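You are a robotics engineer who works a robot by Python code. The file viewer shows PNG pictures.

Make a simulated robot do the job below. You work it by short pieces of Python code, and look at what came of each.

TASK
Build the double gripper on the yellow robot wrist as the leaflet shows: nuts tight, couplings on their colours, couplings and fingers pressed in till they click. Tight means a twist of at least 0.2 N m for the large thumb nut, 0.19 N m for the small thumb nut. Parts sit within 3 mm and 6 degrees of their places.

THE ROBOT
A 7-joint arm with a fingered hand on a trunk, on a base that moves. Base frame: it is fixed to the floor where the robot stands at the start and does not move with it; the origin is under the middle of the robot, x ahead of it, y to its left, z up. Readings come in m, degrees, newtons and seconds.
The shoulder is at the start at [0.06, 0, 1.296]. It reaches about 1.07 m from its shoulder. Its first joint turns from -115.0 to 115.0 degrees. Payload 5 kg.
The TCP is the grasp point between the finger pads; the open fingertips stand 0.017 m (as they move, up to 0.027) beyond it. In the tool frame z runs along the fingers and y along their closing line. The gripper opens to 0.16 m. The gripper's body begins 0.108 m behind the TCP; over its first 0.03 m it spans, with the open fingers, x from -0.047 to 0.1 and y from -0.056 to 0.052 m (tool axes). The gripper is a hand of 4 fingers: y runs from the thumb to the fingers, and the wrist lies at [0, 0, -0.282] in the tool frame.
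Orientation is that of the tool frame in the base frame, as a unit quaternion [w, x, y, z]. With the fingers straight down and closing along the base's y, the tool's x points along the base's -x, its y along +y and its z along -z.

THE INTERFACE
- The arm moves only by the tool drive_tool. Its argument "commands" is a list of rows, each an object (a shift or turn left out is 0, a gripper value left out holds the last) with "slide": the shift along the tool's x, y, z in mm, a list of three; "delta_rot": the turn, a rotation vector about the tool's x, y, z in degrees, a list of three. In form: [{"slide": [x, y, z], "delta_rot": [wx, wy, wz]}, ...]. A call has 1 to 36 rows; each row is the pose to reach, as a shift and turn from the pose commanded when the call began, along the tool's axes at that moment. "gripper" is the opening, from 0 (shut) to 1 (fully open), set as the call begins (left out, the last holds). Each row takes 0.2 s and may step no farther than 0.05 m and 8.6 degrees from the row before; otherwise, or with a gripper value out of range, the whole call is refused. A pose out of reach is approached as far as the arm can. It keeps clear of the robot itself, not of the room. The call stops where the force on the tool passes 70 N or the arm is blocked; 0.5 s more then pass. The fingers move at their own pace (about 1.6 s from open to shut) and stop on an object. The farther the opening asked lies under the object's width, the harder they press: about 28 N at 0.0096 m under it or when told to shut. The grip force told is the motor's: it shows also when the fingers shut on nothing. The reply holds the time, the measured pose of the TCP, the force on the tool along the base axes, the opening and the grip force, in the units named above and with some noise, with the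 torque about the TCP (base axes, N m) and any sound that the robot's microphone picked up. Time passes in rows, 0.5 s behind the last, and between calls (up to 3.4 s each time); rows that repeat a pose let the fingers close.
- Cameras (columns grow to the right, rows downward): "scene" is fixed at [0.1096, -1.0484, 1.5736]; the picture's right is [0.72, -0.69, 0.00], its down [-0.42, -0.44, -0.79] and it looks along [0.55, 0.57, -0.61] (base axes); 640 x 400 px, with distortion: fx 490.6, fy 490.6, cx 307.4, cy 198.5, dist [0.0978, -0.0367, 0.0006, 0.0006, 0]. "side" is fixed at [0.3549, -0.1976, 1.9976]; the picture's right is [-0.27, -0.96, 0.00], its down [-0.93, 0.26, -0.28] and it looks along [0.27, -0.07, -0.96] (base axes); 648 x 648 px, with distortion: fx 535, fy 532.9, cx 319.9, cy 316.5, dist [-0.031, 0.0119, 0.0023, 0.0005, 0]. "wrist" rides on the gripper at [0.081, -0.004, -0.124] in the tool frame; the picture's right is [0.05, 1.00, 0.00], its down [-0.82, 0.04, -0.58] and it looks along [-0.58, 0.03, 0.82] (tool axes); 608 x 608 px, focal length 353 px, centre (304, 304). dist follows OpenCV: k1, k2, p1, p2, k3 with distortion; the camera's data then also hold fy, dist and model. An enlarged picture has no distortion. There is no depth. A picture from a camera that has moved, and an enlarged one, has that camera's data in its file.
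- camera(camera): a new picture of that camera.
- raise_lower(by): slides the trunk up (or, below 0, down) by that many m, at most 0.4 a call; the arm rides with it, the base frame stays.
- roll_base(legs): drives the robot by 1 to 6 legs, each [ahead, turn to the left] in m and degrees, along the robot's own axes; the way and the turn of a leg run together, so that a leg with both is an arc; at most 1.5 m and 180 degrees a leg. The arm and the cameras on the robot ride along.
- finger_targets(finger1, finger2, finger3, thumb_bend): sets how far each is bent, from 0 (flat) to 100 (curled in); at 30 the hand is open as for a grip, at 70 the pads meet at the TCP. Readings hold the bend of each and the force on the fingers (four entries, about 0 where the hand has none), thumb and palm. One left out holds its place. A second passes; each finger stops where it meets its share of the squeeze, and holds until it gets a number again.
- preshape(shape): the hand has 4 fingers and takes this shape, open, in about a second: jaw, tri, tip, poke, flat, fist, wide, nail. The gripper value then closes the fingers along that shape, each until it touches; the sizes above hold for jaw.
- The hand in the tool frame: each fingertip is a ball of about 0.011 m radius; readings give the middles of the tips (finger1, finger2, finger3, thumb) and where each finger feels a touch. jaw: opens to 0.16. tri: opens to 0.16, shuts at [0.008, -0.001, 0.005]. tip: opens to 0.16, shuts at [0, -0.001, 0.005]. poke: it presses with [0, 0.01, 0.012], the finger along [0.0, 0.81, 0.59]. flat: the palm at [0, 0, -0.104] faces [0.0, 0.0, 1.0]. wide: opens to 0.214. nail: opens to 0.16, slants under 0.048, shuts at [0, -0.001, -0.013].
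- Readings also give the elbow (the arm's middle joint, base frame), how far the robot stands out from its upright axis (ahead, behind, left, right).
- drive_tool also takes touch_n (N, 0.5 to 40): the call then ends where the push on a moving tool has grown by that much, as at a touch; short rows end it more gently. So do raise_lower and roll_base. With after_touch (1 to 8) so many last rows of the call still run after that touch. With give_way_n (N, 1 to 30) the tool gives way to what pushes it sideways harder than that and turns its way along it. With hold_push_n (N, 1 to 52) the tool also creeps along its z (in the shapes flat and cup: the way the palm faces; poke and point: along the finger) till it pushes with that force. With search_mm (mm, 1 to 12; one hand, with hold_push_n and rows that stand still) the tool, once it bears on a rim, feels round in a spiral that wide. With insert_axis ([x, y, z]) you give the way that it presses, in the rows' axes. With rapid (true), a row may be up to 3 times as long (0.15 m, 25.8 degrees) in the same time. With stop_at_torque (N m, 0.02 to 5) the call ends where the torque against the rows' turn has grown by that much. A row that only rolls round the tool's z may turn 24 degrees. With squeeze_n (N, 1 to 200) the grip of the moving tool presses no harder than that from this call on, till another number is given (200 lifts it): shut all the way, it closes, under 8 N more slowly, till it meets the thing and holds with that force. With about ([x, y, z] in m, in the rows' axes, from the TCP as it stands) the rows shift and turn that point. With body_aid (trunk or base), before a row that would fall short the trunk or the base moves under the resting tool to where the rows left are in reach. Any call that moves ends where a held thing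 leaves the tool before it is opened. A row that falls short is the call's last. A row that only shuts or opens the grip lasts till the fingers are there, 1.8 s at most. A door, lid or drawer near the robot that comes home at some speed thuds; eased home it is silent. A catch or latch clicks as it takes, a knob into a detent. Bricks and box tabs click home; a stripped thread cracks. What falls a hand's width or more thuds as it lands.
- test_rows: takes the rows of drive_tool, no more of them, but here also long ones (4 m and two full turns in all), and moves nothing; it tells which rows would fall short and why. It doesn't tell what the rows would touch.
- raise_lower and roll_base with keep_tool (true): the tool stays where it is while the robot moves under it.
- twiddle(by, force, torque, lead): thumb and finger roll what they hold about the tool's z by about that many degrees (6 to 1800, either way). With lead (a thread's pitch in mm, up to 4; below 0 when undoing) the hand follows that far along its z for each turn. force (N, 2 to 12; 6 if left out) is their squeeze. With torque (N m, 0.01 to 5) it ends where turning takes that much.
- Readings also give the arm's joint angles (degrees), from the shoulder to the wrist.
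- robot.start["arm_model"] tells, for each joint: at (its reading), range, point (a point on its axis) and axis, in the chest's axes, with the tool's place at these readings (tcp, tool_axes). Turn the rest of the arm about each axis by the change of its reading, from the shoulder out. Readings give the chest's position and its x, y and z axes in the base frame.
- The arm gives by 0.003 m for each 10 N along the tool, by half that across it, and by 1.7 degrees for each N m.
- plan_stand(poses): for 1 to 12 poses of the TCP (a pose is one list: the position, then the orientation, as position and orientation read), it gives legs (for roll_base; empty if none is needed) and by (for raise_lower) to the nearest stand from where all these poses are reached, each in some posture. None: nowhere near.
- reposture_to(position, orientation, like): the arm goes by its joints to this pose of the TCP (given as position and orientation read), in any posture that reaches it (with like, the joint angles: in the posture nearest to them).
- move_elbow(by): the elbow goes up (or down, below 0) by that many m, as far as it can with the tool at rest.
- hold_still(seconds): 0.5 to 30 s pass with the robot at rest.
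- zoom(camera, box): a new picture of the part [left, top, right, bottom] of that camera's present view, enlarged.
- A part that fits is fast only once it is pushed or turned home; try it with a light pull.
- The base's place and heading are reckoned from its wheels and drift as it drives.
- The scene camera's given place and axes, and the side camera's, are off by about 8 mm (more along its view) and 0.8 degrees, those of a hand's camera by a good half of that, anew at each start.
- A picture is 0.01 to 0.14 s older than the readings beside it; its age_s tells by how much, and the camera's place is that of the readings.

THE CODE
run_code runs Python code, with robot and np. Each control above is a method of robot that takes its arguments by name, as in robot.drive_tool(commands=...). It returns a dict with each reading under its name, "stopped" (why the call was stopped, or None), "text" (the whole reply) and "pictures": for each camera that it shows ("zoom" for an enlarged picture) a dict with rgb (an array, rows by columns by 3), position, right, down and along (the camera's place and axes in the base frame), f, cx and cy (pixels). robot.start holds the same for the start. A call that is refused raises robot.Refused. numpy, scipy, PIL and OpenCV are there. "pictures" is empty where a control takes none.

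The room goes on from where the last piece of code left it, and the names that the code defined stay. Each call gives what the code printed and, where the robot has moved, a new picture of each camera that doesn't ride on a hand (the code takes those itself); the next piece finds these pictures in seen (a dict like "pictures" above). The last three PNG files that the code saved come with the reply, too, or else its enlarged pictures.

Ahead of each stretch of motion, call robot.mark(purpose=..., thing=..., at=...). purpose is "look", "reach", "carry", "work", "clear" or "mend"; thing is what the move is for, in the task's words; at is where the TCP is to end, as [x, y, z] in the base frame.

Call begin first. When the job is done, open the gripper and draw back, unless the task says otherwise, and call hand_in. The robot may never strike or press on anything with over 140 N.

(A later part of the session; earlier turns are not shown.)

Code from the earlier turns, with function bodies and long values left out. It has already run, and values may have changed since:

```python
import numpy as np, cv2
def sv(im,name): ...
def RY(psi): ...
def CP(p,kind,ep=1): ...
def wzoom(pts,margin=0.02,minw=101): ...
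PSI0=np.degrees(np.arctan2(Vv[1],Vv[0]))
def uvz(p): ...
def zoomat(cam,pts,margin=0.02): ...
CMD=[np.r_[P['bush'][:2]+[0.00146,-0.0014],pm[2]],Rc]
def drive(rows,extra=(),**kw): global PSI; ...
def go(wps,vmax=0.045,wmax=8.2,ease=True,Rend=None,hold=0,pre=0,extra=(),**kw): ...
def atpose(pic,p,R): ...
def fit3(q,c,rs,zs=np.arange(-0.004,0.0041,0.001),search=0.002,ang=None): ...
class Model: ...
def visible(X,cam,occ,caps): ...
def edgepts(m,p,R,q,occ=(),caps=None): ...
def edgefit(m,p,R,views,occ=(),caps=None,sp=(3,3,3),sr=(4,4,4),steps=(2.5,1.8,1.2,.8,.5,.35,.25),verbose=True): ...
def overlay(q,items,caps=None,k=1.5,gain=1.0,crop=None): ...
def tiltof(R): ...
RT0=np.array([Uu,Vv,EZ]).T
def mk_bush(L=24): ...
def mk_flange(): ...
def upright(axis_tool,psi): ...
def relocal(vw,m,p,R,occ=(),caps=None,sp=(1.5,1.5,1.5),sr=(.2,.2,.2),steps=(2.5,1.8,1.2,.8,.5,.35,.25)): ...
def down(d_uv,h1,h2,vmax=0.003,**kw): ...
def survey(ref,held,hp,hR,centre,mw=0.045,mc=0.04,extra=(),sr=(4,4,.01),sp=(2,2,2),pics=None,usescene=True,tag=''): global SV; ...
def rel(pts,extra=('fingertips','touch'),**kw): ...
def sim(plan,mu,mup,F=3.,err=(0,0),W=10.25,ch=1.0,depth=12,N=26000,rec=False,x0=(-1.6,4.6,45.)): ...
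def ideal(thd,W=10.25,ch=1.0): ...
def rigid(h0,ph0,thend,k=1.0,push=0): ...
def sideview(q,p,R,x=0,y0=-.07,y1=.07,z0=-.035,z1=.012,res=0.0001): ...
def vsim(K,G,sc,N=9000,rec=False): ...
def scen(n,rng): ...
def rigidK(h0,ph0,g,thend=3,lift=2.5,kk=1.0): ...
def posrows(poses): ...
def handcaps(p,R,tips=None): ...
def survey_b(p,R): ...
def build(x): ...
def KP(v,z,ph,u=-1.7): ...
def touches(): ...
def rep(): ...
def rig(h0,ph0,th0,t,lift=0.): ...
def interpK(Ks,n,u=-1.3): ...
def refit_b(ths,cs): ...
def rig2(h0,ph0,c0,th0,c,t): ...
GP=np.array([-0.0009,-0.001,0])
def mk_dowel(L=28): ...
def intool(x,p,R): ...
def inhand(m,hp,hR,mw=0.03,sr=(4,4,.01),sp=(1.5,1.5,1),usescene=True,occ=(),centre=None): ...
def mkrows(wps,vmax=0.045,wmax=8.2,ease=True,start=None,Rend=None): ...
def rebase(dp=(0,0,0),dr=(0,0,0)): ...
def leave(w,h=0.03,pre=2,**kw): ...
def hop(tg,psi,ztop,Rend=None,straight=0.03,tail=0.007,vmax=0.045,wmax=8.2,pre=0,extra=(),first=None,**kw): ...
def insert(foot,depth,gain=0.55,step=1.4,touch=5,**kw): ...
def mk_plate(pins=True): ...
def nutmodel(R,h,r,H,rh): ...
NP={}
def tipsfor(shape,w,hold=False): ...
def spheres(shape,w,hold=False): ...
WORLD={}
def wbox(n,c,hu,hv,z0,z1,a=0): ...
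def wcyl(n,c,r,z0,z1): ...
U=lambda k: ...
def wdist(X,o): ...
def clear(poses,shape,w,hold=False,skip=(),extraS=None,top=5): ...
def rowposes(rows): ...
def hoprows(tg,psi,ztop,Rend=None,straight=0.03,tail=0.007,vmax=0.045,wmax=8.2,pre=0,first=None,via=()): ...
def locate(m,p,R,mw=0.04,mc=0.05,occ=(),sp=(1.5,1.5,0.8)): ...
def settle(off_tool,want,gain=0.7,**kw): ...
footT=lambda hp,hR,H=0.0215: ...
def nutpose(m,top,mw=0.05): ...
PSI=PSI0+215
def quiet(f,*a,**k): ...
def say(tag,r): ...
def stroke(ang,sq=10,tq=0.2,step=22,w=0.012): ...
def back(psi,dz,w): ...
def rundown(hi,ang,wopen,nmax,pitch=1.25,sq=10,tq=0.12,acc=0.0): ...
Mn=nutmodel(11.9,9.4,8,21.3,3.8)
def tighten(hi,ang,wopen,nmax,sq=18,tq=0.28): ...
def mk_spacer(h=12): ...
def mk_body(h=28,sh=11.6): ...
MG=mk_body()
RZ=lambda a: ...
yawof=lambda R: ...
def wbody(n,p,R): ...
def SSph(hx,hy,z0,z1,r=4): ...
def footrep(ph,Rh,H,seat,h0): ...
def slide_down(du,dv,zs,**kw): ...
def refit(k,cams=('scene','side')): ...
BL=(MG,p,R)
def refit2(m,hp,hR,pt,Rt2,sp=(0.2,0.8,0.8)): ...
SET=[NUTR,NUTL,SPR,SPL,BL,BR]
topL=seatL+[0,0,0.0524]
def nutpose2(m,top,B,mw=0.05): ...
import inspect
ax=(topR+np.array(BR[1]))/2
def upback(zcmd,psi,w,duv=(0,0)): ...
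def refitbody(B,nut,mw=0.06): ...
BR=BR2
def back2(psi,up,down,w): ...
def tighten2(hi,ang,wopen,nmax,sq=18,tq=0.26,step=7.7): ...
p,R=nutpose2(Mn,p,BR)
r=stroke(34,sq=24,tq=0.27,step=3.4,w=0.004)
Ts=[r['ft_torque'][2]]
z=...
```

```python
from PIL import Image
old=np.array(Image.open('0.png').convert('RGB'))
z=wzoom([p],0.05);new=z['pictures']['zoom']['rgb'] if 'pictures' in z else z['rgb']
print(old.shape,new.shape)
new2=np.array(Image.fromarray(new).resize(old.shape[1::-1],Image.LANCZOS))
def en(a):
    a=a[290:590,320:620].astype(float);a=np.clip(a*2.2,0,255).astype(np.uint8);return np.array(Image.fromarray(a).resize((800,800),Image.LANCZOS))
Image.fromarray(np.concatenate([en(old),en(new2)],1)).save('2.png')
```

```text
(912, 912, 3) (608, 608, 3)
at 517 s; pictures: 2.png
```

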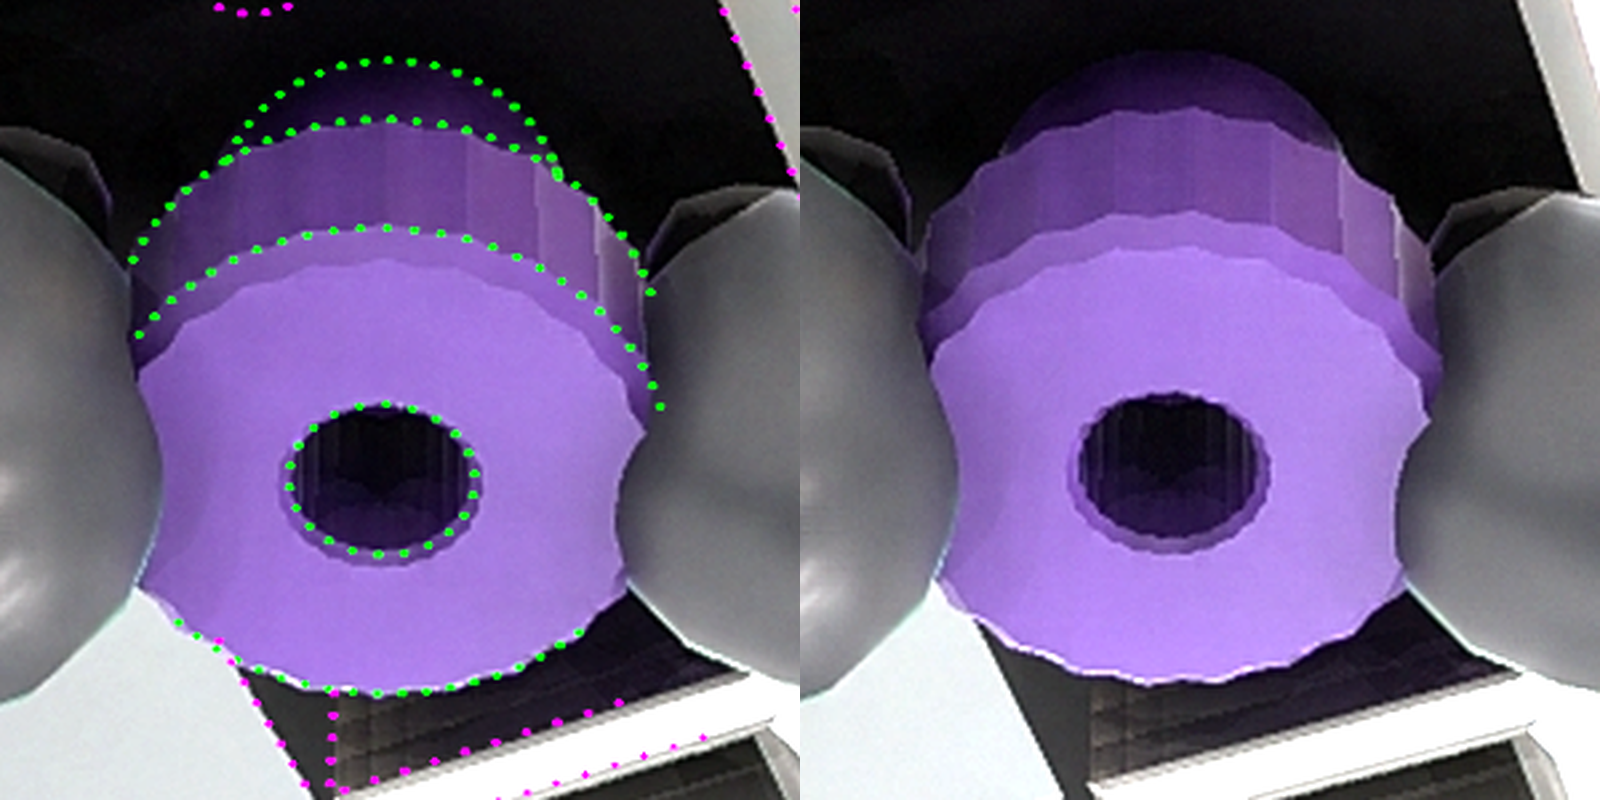

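```python
nR=(Mn,np.r_[ax[:2],BR[1][2]+0.0205],RT0)
zc=zoomat('scene',[NP['n2']],0.03);vc=CP(zc,'scene')
pn,Rn=edgefit(Mn,NP['n2'],RT0,[vc],[],[],sp=(2,2,0.05),sr=(.01,.01,.01))
print((uvz(pn-NP['n2'])*1000).round(2))
sv(overlay(vc,[(Mn,pn,Rn)],[],k=1.5),'1.png')
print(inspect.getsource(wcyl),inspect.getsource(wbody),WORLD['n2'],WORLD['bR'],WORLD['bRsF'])
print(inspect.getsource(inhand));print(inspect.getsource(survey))
```

```text
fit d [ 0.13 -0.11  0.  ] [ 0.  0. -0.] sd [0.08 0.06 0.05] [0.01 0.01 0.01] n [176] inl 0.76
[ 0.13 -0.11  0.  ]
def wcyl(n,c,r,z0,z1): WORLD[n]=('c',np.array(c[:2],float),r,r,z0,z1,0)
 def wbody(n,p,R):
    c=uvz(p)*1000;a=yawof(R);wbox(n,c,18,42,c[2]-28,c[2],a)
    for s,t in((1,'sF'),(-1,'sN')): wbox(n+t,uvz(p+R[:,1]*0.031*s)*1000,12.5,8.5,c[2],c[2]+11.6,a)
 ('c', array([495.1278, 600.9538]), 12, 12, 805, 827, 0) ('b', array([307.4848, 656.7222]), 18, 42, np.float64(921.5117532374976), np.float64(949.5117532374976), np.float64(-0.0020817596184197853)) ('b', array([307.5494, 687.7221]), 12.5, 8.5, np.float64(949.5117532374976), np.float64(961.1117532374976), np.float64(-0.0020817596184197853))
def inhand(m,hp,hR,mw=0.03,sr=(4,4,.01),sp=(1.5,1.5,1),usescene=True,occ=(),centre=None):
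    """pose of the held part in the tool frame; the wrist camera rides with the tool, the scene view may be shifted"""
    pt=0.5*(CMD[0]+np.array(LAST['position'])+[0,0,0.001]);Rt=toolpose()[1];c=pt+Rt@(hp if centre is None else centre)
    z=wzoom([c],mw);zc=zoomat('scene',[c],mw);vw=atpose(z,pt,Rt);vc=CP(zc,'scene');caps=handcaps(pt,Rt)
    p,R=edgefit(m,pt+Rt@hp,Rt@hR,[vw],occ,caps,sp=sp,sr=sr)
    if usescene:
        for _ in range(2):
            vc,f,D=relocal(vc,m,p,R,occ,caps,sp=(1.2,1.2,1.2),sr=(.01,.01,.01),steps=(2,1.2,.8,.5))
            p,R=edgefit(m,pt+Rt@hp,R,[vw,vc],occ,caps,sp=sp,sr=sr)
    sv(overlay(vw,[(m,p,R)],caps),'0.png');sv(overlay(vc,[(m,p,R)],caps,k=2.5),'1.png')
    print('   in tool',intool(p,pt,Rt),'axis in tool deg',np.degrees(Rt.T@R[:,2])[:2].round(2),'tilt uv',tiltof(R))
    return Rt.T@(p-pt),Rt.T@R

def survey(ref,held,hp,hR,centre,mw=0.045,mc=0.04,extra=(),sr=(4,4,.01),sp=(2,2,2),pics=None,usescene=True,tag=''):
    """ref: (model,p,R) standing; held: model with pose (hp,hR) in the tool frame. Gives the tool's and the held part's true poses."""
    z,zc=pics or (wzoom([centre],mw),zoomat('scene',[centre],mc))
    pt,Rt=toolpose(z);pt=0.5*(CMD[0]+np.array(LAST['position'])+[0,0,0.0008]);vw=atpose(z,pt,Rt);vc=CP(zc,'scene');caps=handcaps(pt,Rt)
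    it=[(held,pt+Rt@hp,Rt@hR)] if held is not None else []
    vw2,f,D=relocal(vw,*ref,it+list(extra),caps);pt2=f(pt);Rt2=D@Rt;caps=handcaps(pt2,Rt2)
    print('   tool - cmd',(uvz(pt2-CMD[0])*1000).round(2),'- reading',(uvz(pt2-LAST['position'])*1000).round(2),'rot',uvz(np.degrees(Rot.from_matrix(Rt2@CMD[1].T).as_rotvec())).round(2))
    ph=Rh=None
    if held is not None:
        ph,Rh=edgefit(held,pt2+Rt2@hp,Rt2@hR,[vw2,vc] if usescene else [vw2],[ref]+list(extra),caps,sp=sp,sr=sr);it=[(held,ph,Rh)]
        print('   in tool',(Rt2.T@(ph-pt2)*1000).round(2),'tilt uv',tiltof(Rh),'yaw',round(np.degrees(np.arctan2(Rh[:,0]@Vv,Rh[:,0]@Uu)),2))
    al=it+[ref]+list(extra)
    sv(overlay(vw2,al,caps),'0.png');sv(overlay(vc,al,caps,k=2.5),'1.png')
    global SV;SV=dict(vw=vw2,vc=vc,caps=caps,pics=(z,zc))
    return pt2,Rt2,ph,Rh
at 517 s; pictures: 1.png
```

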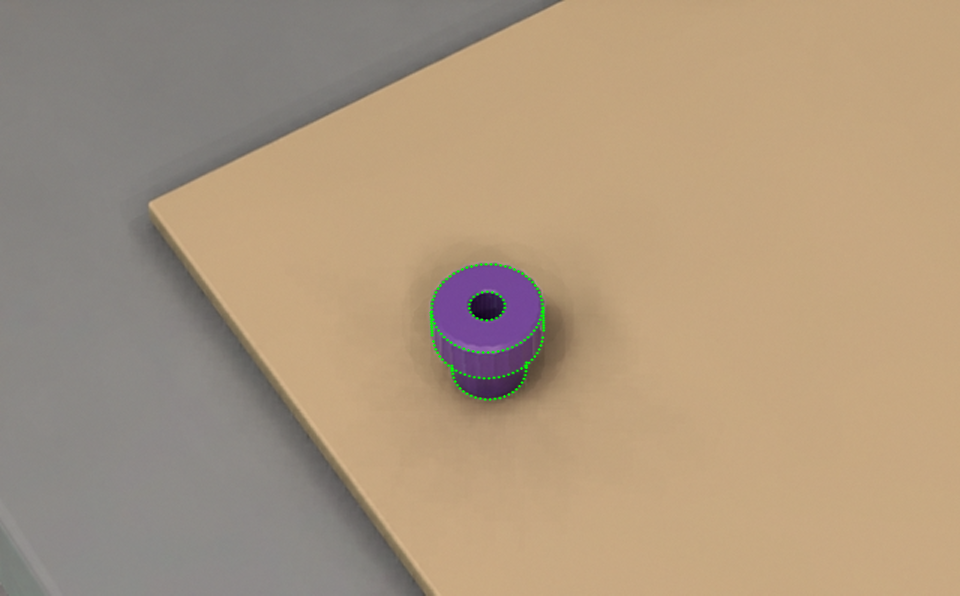

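```python
wcyl('nR',uvz(nR[1])*1000,10,949,970.2);wbody('bR',BR[1],BR[2]);SET=[s for s in SET if not (s[0] is MG and uvz(s[1])[0]>0.25)]+[BR,nR]
NP['n2']=pn
print(clear([(CMD[0]+[0,0,dz],CMD[1]) for dz in (0,0.005,0.01,0.02)],'nail',0.036,skip=('endstud+1',)))
up_=CMD[0]+[0,0,0.035]
robot.mark(purpose='clear',thing='small thumb nut',at=[float(x) for x in up_])
r=go([(up_,PSI)],vmax=0.02,pre=1,gripper=0.036/0.16,squeeze_n=10)
psi=PSI0+220;Rg=RY(psi)
tg=np.r_[pn[:2],0.8115]-Rg@GP*(1 if abs(GP[0])<0.1 else 0.001)
hov=tg+[0,0,0.006]
rows=hoprows(hov,psi,1.005,Rend=Rg)
print(len(rows),GP,clear(rowposes(rows),'nail',0.036))
print(robot.test_rows(commands=rows)['text'][:300])
```

```text
[('bRsN', (5.5, 'f20', 0)), ('nR', (5.6, 'th0', 0)), ('bR', (6.4, 'th0', 0)), ('bRsF', (7.2, 'th0', 0)), ('pin+1+1', (30.8, 'th0', 0))]
t 519.6 stop None pos [0.5859, -0.4217, 0.9883] F [0.1, -0.3, 0.3] T [-0.02, 0.02, 0.03] w 0.0359 gf 0.1 ff [0.0, 0.0, 0.0, 0.0, 0.0, 0.0]
   | joints allow a turn about the tool's z of: [170.0, -300.0]
   rows 6 uvz [308.16 654.49 987.93] meas-cmd uvz [-0.15 -0.73 -1.77] rot [-0.13 -0.1  -0.05] psi-PSI0 157.95 j [-13.5, 36.1, -30.7, 121.1, 25.2, 36.8, 59.3]
17 [-0.0009 -0.001   0.    ] [('n2', (3.9, 'th0', 51)), ('tray', (10.5, 'th0', 51)), ('table', (15.5, 'th0', 51)), ('nR', (23.9, 'th0', 0)), ('bRsN', (31.1, 'f20', 0))]
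every row is in reach
fingertips at the last pose, as now bent (base frame): [[0.587, -0.691, 0.831], [0.514, -0.622, 0.828], [0.536, -0.721, 0.831], [0.485, -0.57, 0.83]]
at 520 s; pictures: scene, side
```

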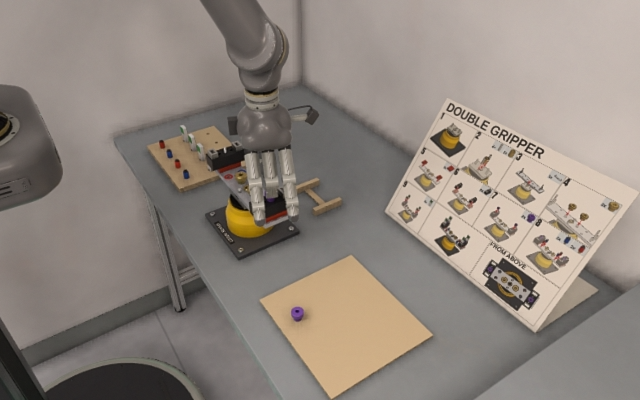

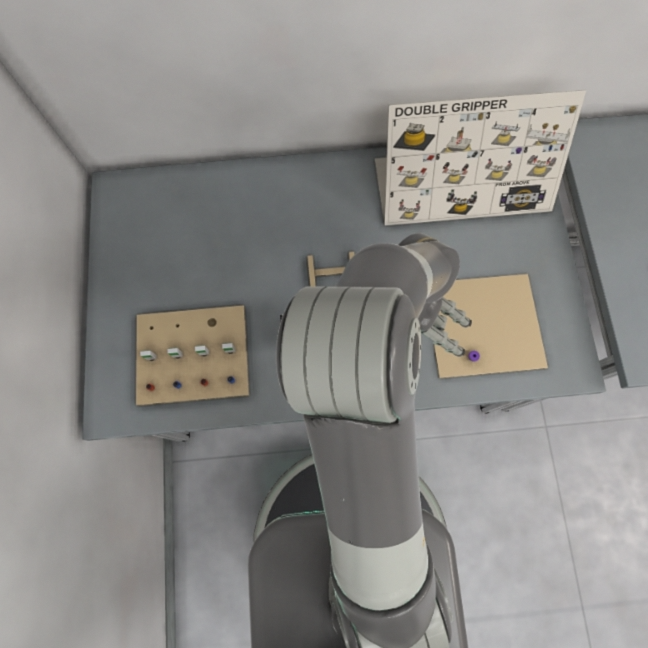

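```python
robot.mark(purpose='reach',thing='small thumb nut',at=[float(x) for x in tg])
r=drive(rows)
pt,Rt=locate(Mn,pn,Rn,mw=0.035,mc=0.04)
```

```text
t 523.4 stop None pos [0.5011, -0.5956, 0.8149] F [-0.1, -0.9, -0.2] T [0.01, 0.01, 0.0] w 0.0359 gf 0.0 ff [0.1, 0.1, 0.0, 0.0, 0.1, 0.1]
   | joints allow a turn about the tool's z of: [230.0, -230.0]
   rows 17 uvz [493.72 600.84 817.18] meas-cmd uvz [-1.93 -1.29 -0.32] rot [-0.15 -0.13 -0.1 ] psi-PSI0 219.9 j [30.9, 57.9, -6.6, 107.9, 16.6, 17.7, -9.7]
   fit d [0.01 0.89 0.91] [-0.1  -0.08 -0.  ] sd [0.1  0.11 0.22] [0.16 0.16 0.2 ] n [162] inl 0.43
   part in tool [ -1.04   0.5  -11.21] tool-cmd [-1.23 -0.87 -1.71]
at 523 s; pictures: scene, side, 0.png, 1.png
```

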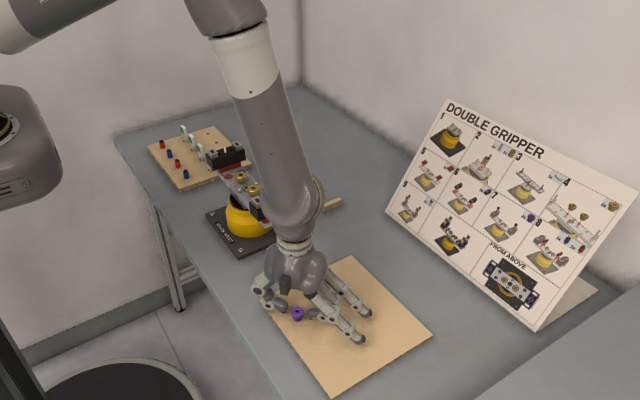

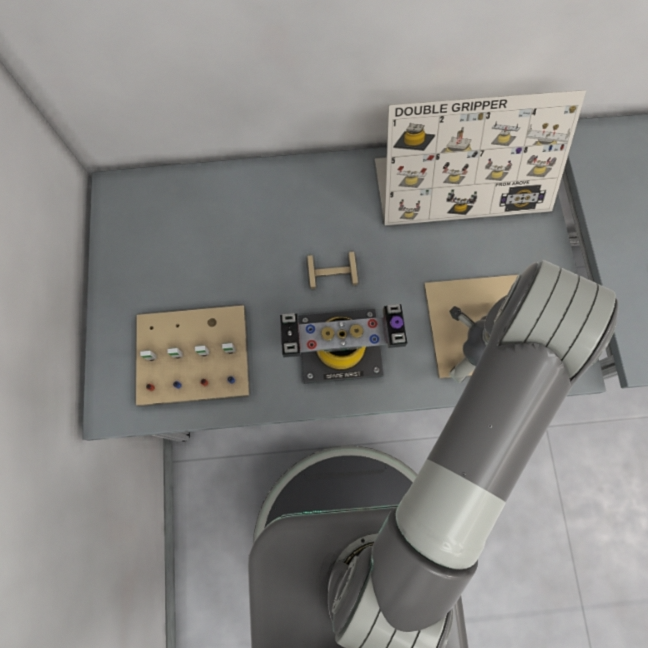

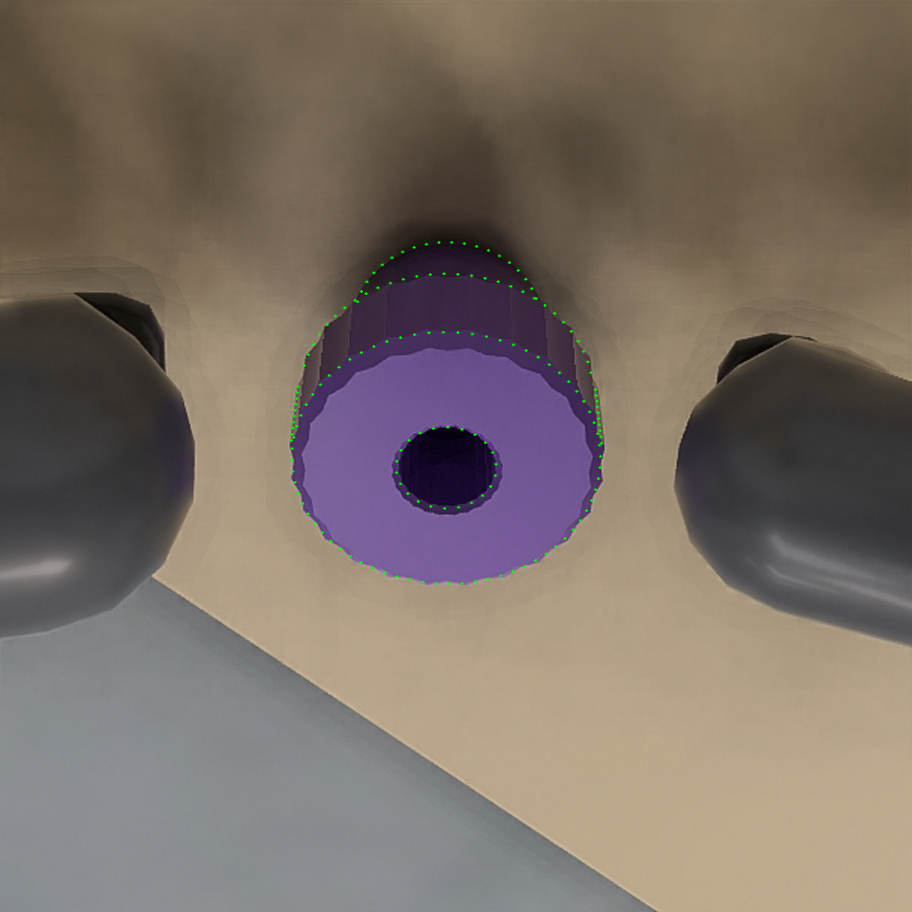

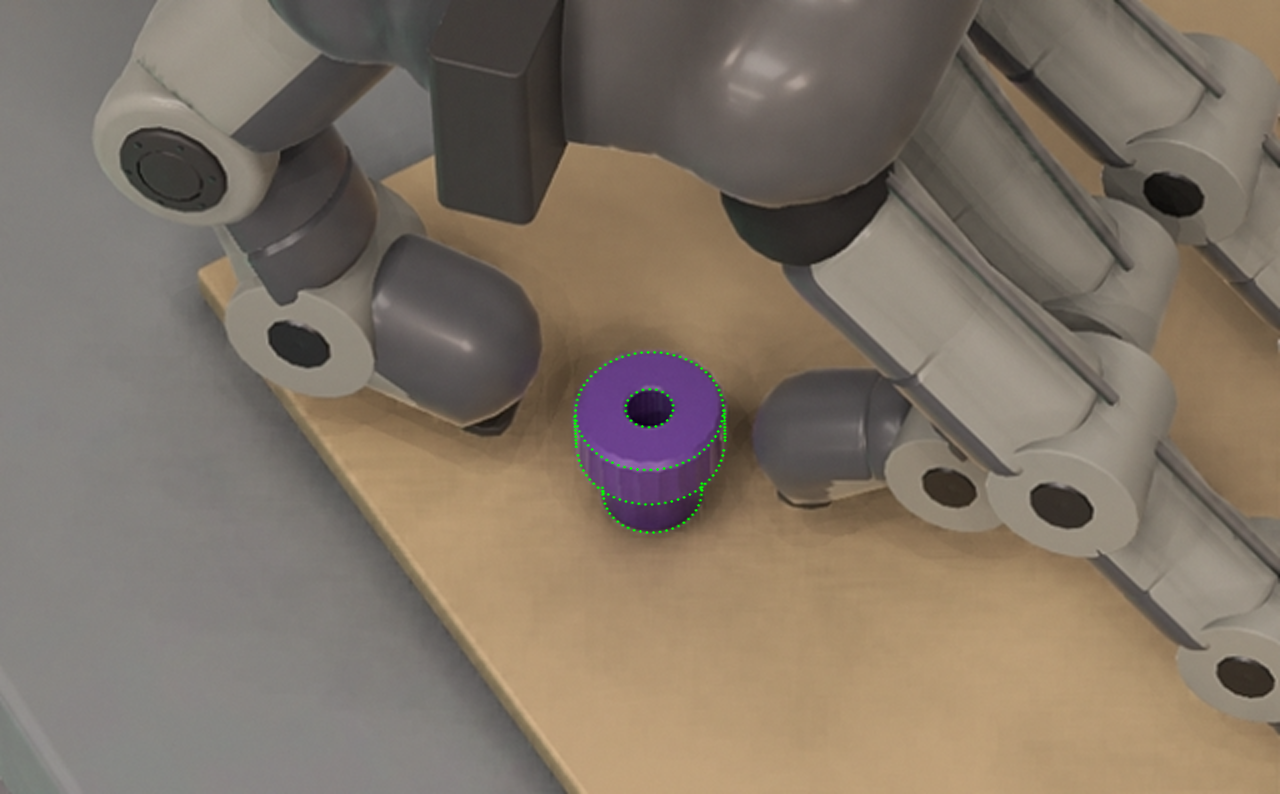

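```python
r=drive([dict(slide=[-0.1,0.7,3.0]),dict(slide=[-0.1,1.1,5.0])],('touch',))
robot.mark(purpose='carry',thing='small thumb nut',at=[float(x) for x in np.r_[topL[:2],0.958]])
r=drive([dict(slide=[0,0,0])]+[dict(slide=[0,0,-z]) for z in (4,12,24,38)],('touch','fingertips'),gripper=0.010/0.16,squeeze_n=10)
hp,hR=inhand(Mn,np.array([-0.0009,-0.001,-0.016]),CMD[1].T@RT0,mw=0.03)
```

```text
t 524.2 stop None pos [0.4991, -0.5959, 0.811] F [-0.3, 0.1, 0.1] T [0.01, 0.03, 0.01] w 0.0359 gf 0.0 ff [0.0, 0.0, 0.1, 0.0, 0.0, 0.0]
   | joints allow a turn about the tool's z of: [230.0, -230.0]
   rows 2 uvz [494.76 601.11 811.05] meas-cmd uvz [-1.79 -1.65 -1.45] rot [-0.18 -0.16 -0.17] psi-PSI0 219.83 j [31.0, 58.6, -6.5, 107.3, 16.6, 17.5, -9.7]
t 526.1 stop None pos [0.4999, -0.5978, 0.849] F [-0.7, -0.1, -0.4] T [0.03, 0.01, -0.01] w 0.0181 gf 10.0 ff [0.1, 8.1, 0.1, 0.0, 8.2, 0.1]
   | fingertips: [[0.0305, 0.1014, 0.0017], [0.0005, 0.0191, -0.0124], [-0.0296, 0.1039, 0.001], [0.0, -0.0219, -0.0147]]
   | touch: [-, [0.0004, 0.0114, -0.0123], -, [-0.001, -0.0123, -0.0145]]
   | joints allow a turn about the tool's z of: [240.0, -220.0]
   rows 5 uvz [496.63 601.89 849.59] meas-cmd uvz [ 0.08 -0.87 -0.9 ] rot [-0.19 -0.21 -0.1 ] psi-PSI0 219.9 j [30.1, 53.5, -7.8, 109.9, 15.3, 20.6, -10.0]
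   fit d [ 1.62 -1.37 -1.16] [1.22 4.   0.  ] sd [0.15 0.16 0.28] [0.26 0.31 0.01] n [116] inl 0.42
   fit d [-0.42  0.86  0.47] [-0. -0. -0.] sd [0.59 0.37 0.94] [0.01 0.01 0.01] n [119] inl 0.55
   fit d [ 1.38 -1.18 -1.29] [-1.41 -1.7  -0.  ] sd [0.06 0.06 0.06] [0.32 0.3  0.01] n [112, 121] inl 0.6
   fit d [ 0.01 -0.06  0.02] [-0.  0. -0.] sd [0.61 0.39 0.91] [0.01 0.01 0.01] n [123] inl 0.86
   fit d [ 1.31 -1.04 -1.41] [-0.37 -0.13 -0.  ] sd [0.05 0.06 0.06] [0.32 0.29 0.01] n [112, 123] inl 0.6
   in tool [ -2.51  -0.71 -14.55] axis in tool deg [-0.96  2.02] tilt uv [1.96 0.75]
at 526 s; pictures: scene, side, 0.png, 1.png
```

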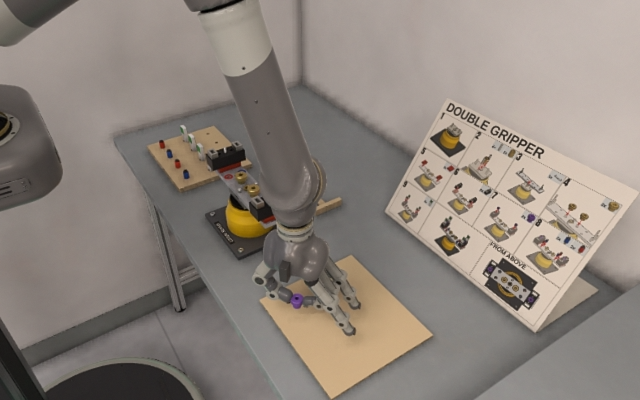

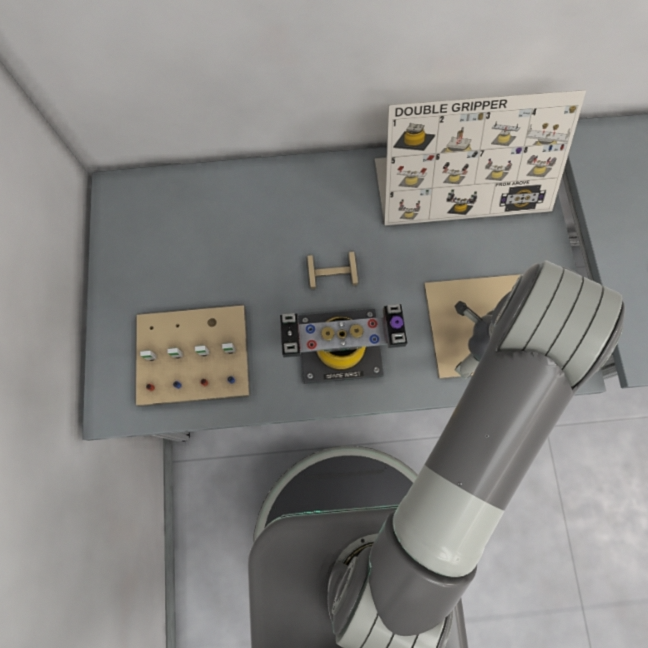

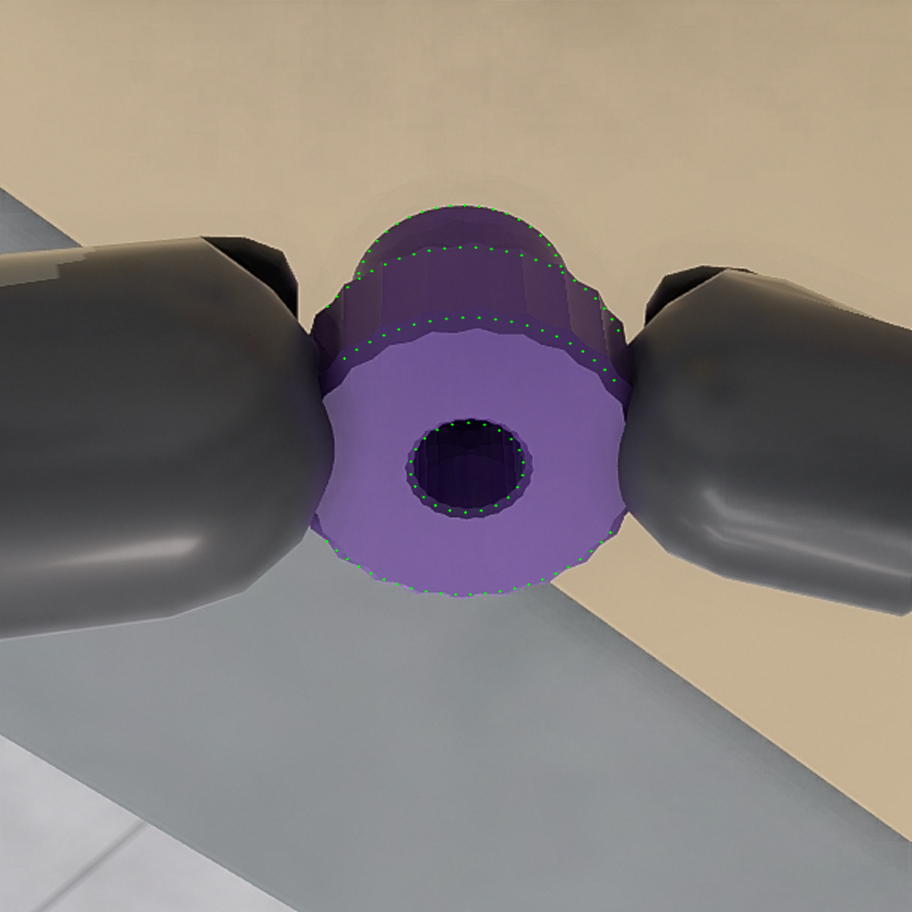

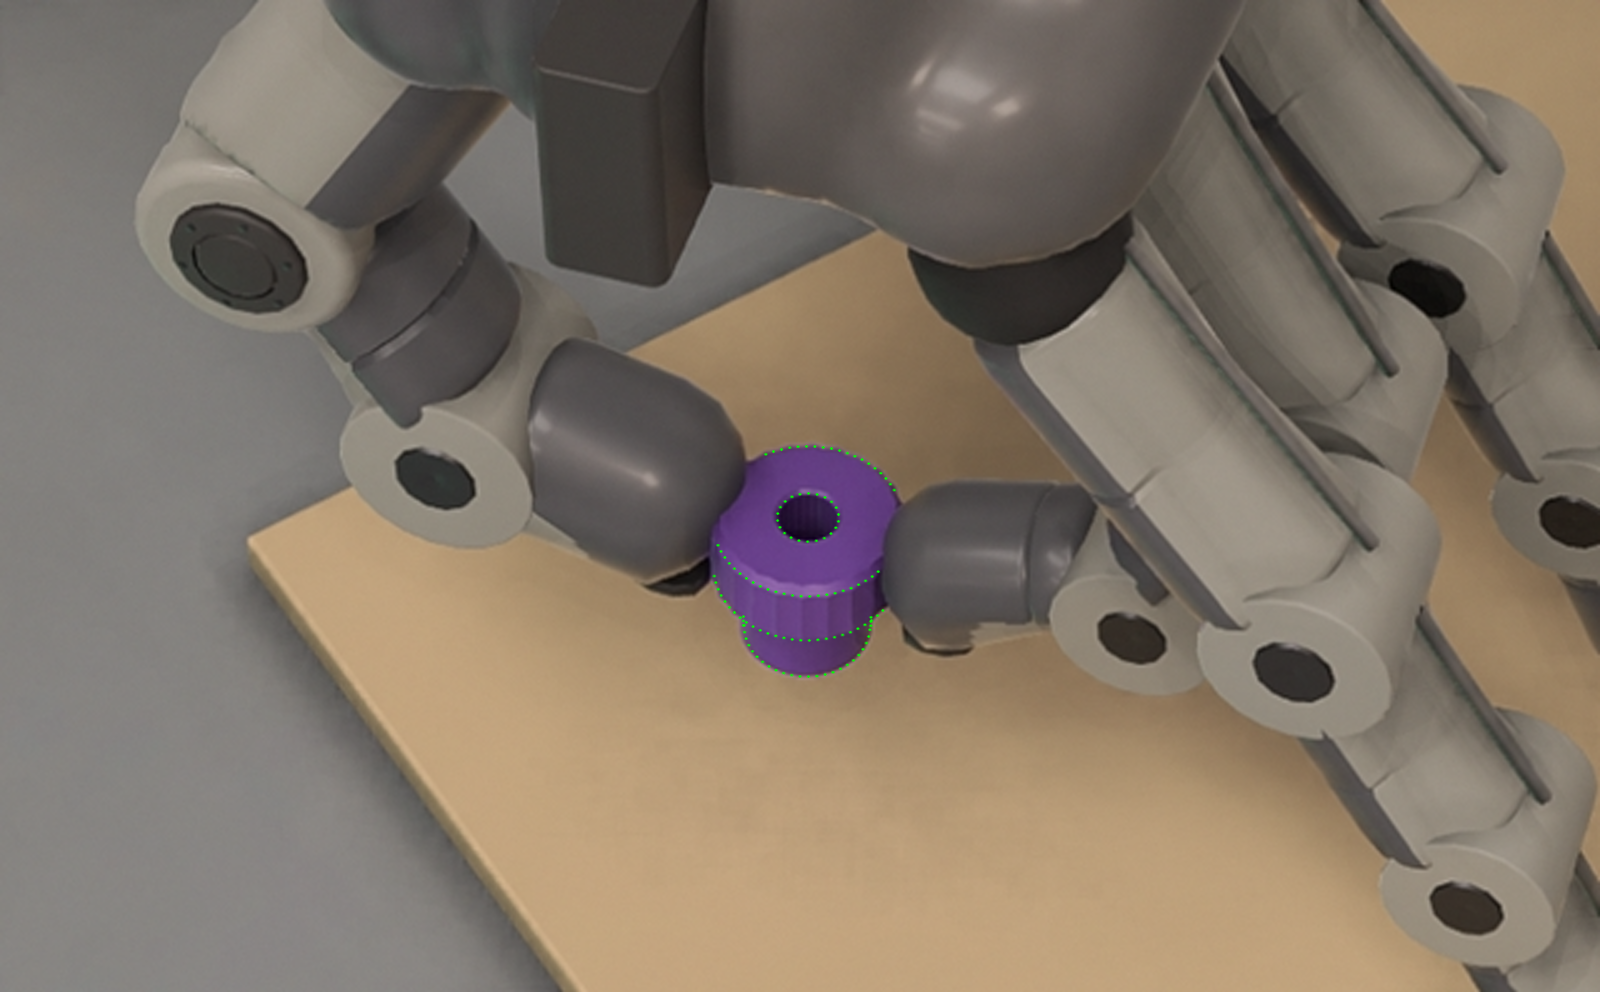

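```python
WORLD.pop('n2',None)
hp=np.array([-0.0016,-0.0008,-0.0155])
psi=PSI0+203;Rg=RY(psi)
axL=(topL+np.array(BL[1]))/2
tgt_top=np.r_[topL[:2],topL[2]+0.0203+0.004]
hov=tgt_top-Rg@hp
rows=hoprows(hov,psi,1.012,Rend=Rg)
print(len(rows),clear(rowposes(rows),'nail',0.018,hold=True,extraS=np.array([[-1,-1,-10,10],[-1,-1,-1,6.5]]),skip=('tray',)))
print(clear([(np.r_[hov[:2],0.9575],Rg),(np.r_[hov[:2],0.9575],RY(PSI0+153))],'nail',0.018,hold=True))
print(robot.test_rows(commands=rows)['text'][:100])
```

```text
18 [('endstud-1', (3.4, 'held', 54)), ('bLsN', (14.4, 'th0', 54)), ('bLsF', (14.6, 'f20', 54)), ('bL', (16.4, 'held', 54)), ('nR', (25.1, 'f30', 29))]
[('bLsF', (2.8, 'th0', 1)), ('bLsN', (4.7, 'th0', 0)), ('endstud-1', (4.9, 'th0', 0)), ('bL', (7.0, 'th0', 1)), ('nutL', (12.6, 'f30', 0))]
every row is in reach
fingertips at the last pose, as now bent (base frame): [[0.682, -0.303, 0.968]
at 526 s; pictures: scene, side
```

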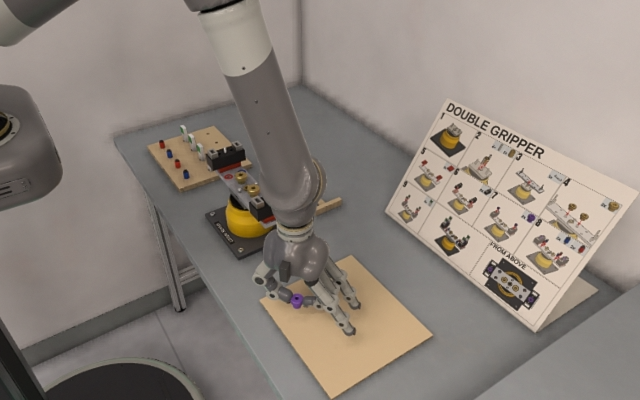

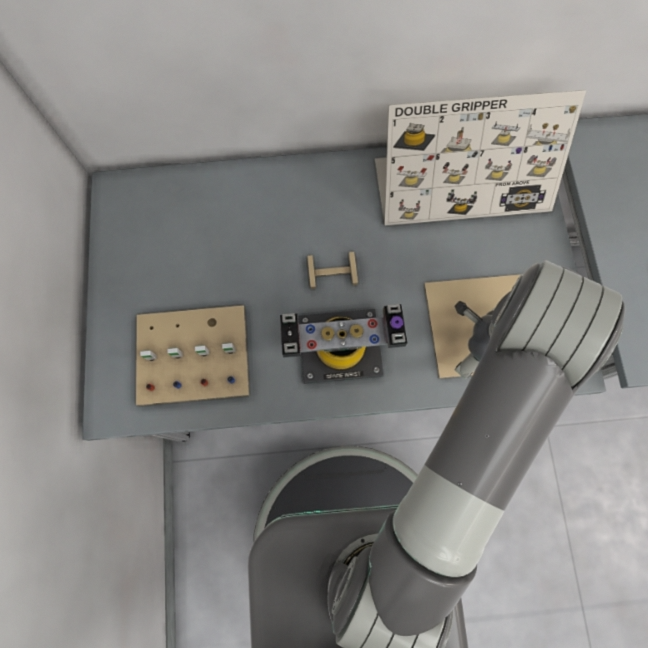

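```python
r=drive(rows,('touch',))
pt,Rt,ph,Rh=survey(BL,Mn,hp,hR,topL+[0,0,0.008],mw=0.05,mc=0.045,sr=(3,3,.01))
foot=ph-Rh[:,2]*0.0203
print('foot - stud tip',(uvz(foot-topL)*1000).round(2),'vs body axis',(uvz(foot-BL[1])*1000).round(2))
```

```text
t 530.0 stop None pos [0.6306, -0.2113, 0.9708] F [-0.3, 0.5, 0.5] T [0.0, 0.02, 0.01] w 0.0175 gf 9.9 ff [0.0, 8.0, 0.0, 0.0, 8.0, 0.0]
   | touch: [-, [0.0014, 0.011, -0.0119], -, [-0.001, -0.0121, -0.0147]]
   | joints allow a turn about the tool's z of: [180.0, -290.0]
   rows 18 uvz [ 91.5  657.65 970.75] meas-cmd uvz [-0.35 -0.54 -0.67] rot [-0.19  0.31  0.05] psi-PSI0 203.05 j [-29.6, 36.0, -17.7, 120.4, 15.8, 31.2, 52.1]
   fit d [-0.29 -0.02  1.02] [ 0.16  0.55 -0.3 ] sd [0.04 0.05 0.12] [0.08 0.09 0.06] n [351] inl 0.71
   tool - cmd [-0.    0.34 -0.93] - reading [ 0.17 -0.17 -0.31] rot [-0.35 -0.24  0.35]
   fit d [ 0.3  -0.18 -0.97] [ 0.5  -0.44 -0.  ] sd [0.07 0.06 0.07] [0.34 0.36 0.01] n [110, 121] inl 0.58
   in tool [ -1.91  -0.72 -14.52] tilt uv [ 1.42 -0.08] yaw -16.63
foot - stud tip [-0.36  0.21  2.11] vs body axis [-0.04  0.07 15.19]
at 530 s; pictures: scene, side, 0.png, 1.png
```

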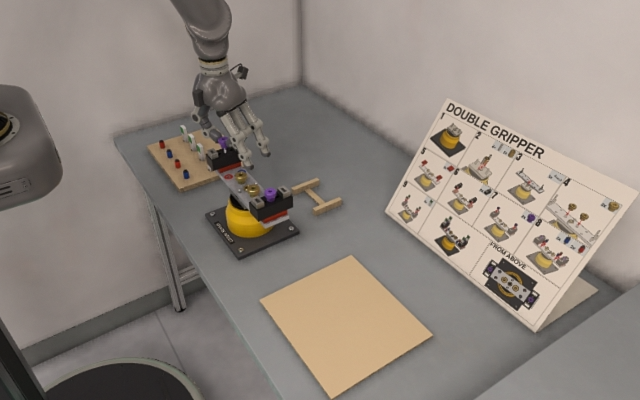

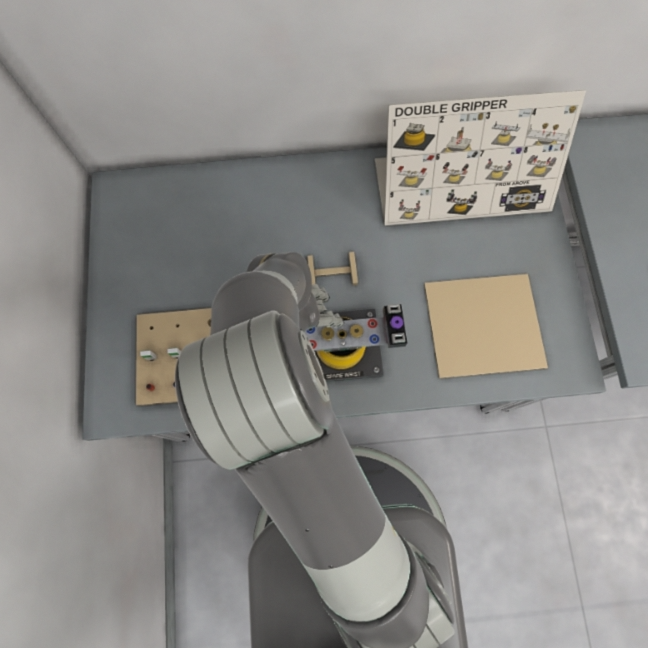

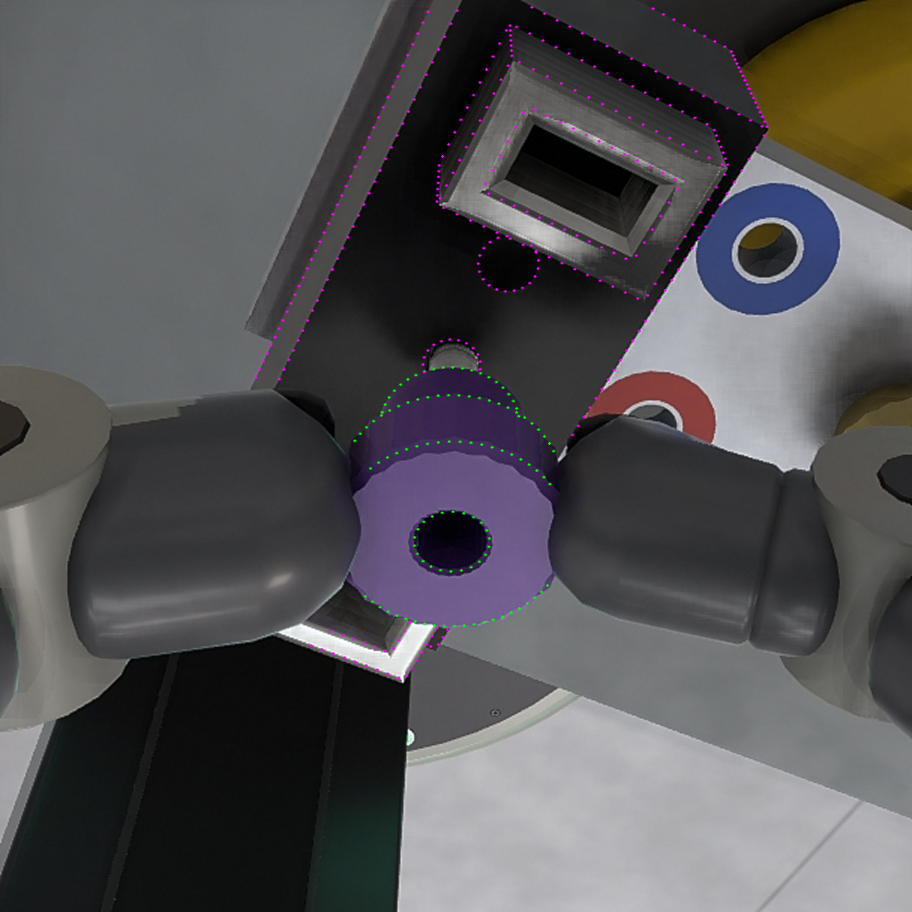

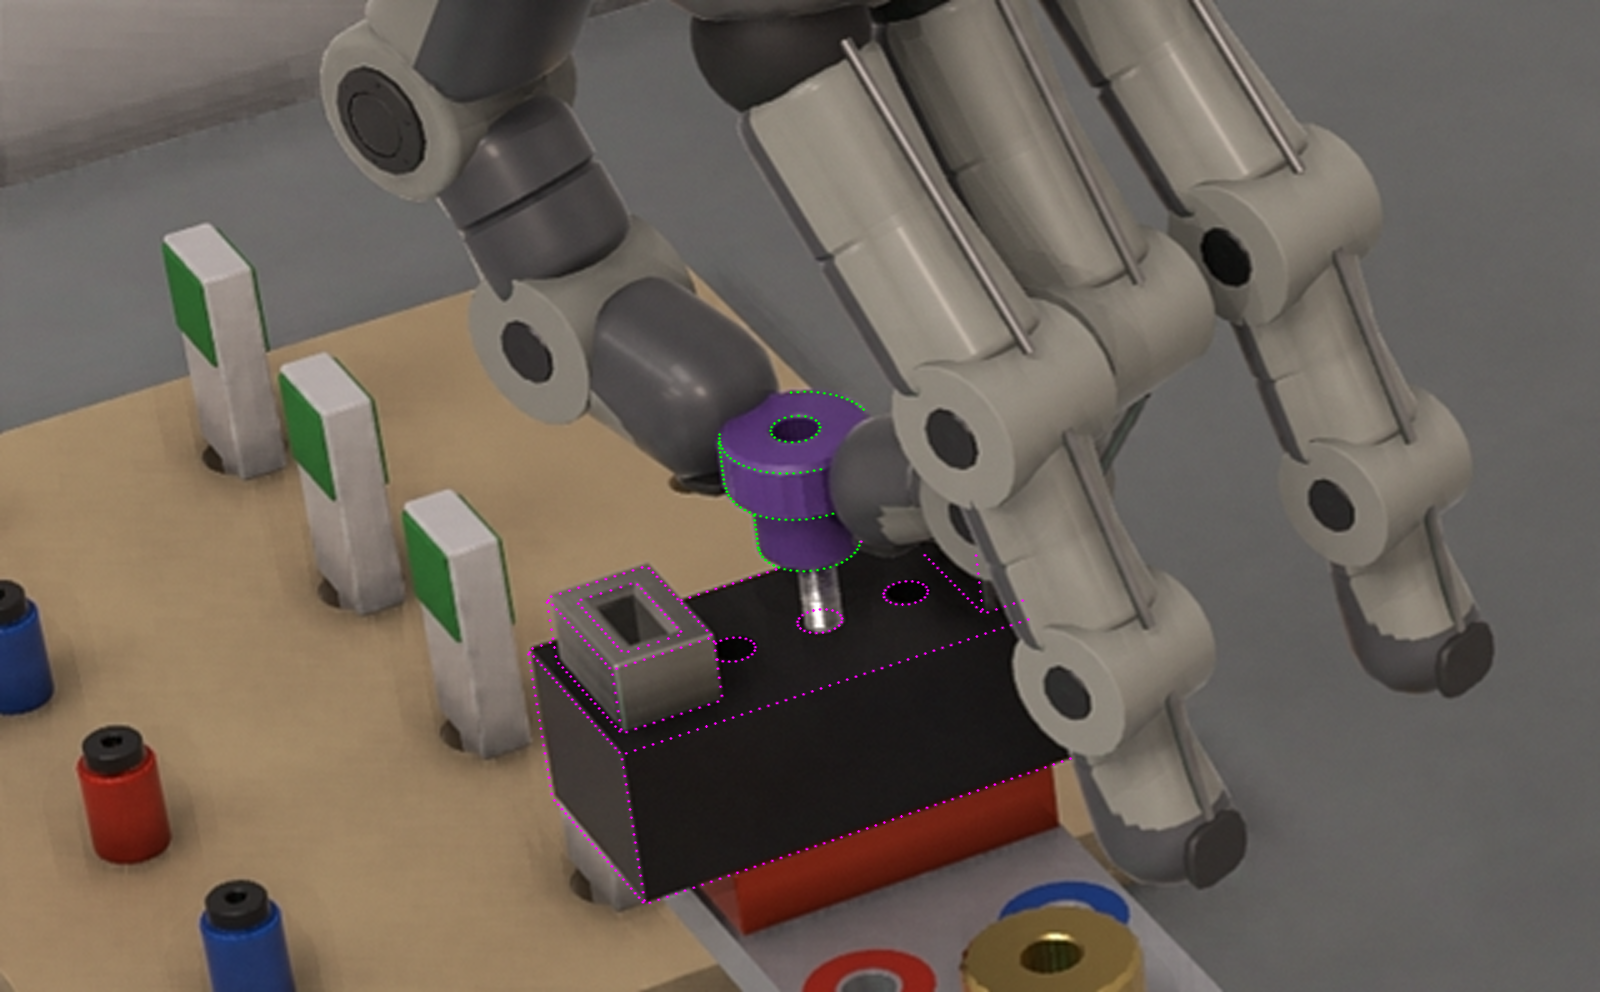

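```python
r=insert(np.array([-0.25,0.15,2.1]),9.6,touch=4)
p,R=nutpose2(Mn,np.r_[axL[:2],0.9744],BL)
```

```text
t 532.5 stop None pos [0.6304, -0.2109, 0.9598] F [-0.5, -0.2, 1.1] T [0.0, 0.0, -0.01] w 0.0175 gf 10.1 ff [0.1, 8.9, 0.0, 0.1, 8.3, 0.1]
   | fingertips: [[0.0301, 0.0951, 0.0039], [0.0005, 0.0191, -0.0124], [-0.0296, 0.0946, 0.0047], [0.0003, -0.0219, -0.0147]]
   | touch: [-, [0.0007, 0.0106, -0.0118], -, [-0.001, -0.0123, -0.0141]]
   | joints allow a turn about the tool's z of: [180.0, -290.0]
   rows 10 uvz [ 91.61 658.25 959.83] meas-cmd uvz [-0.37  0.14  0.11] rot [-0.15  0.27  0.07] psi-PSI0 203.07 j [-28.9, 37.4, -16.8, 120.1, 16.9, 29.8, 51.8]
   cmd moved [  0.14  -0.08 -11.7 ] reading uvz [ 91.3 658.4 959.8]
   fit d [-0.4  -0.36  1.02] [-0.09  0.41 -0.31] sd [0.04 0.05 0.11] [0.09 0.1  0.06] n [366] inl 0.63
   fit d [-0.15  0.52 -0.19] [-0.8   0.42  0.  ] sd [0.06 0.06 0.07] [0.29 0.33 0.01] n [110, 122] inl 0.59
   nut top rel body top [ 0.01  0.45 24.67] tilt [0.42 0.8 ] in tool [ -1.59  -0.88 -14.82] tcp z 959.39 tool-cmd [-0.35  0.68 -0.33] rot [-0.07 -0.14  0.37]
at 533 s; pictures: scene, side, 0.png, 1.png
```

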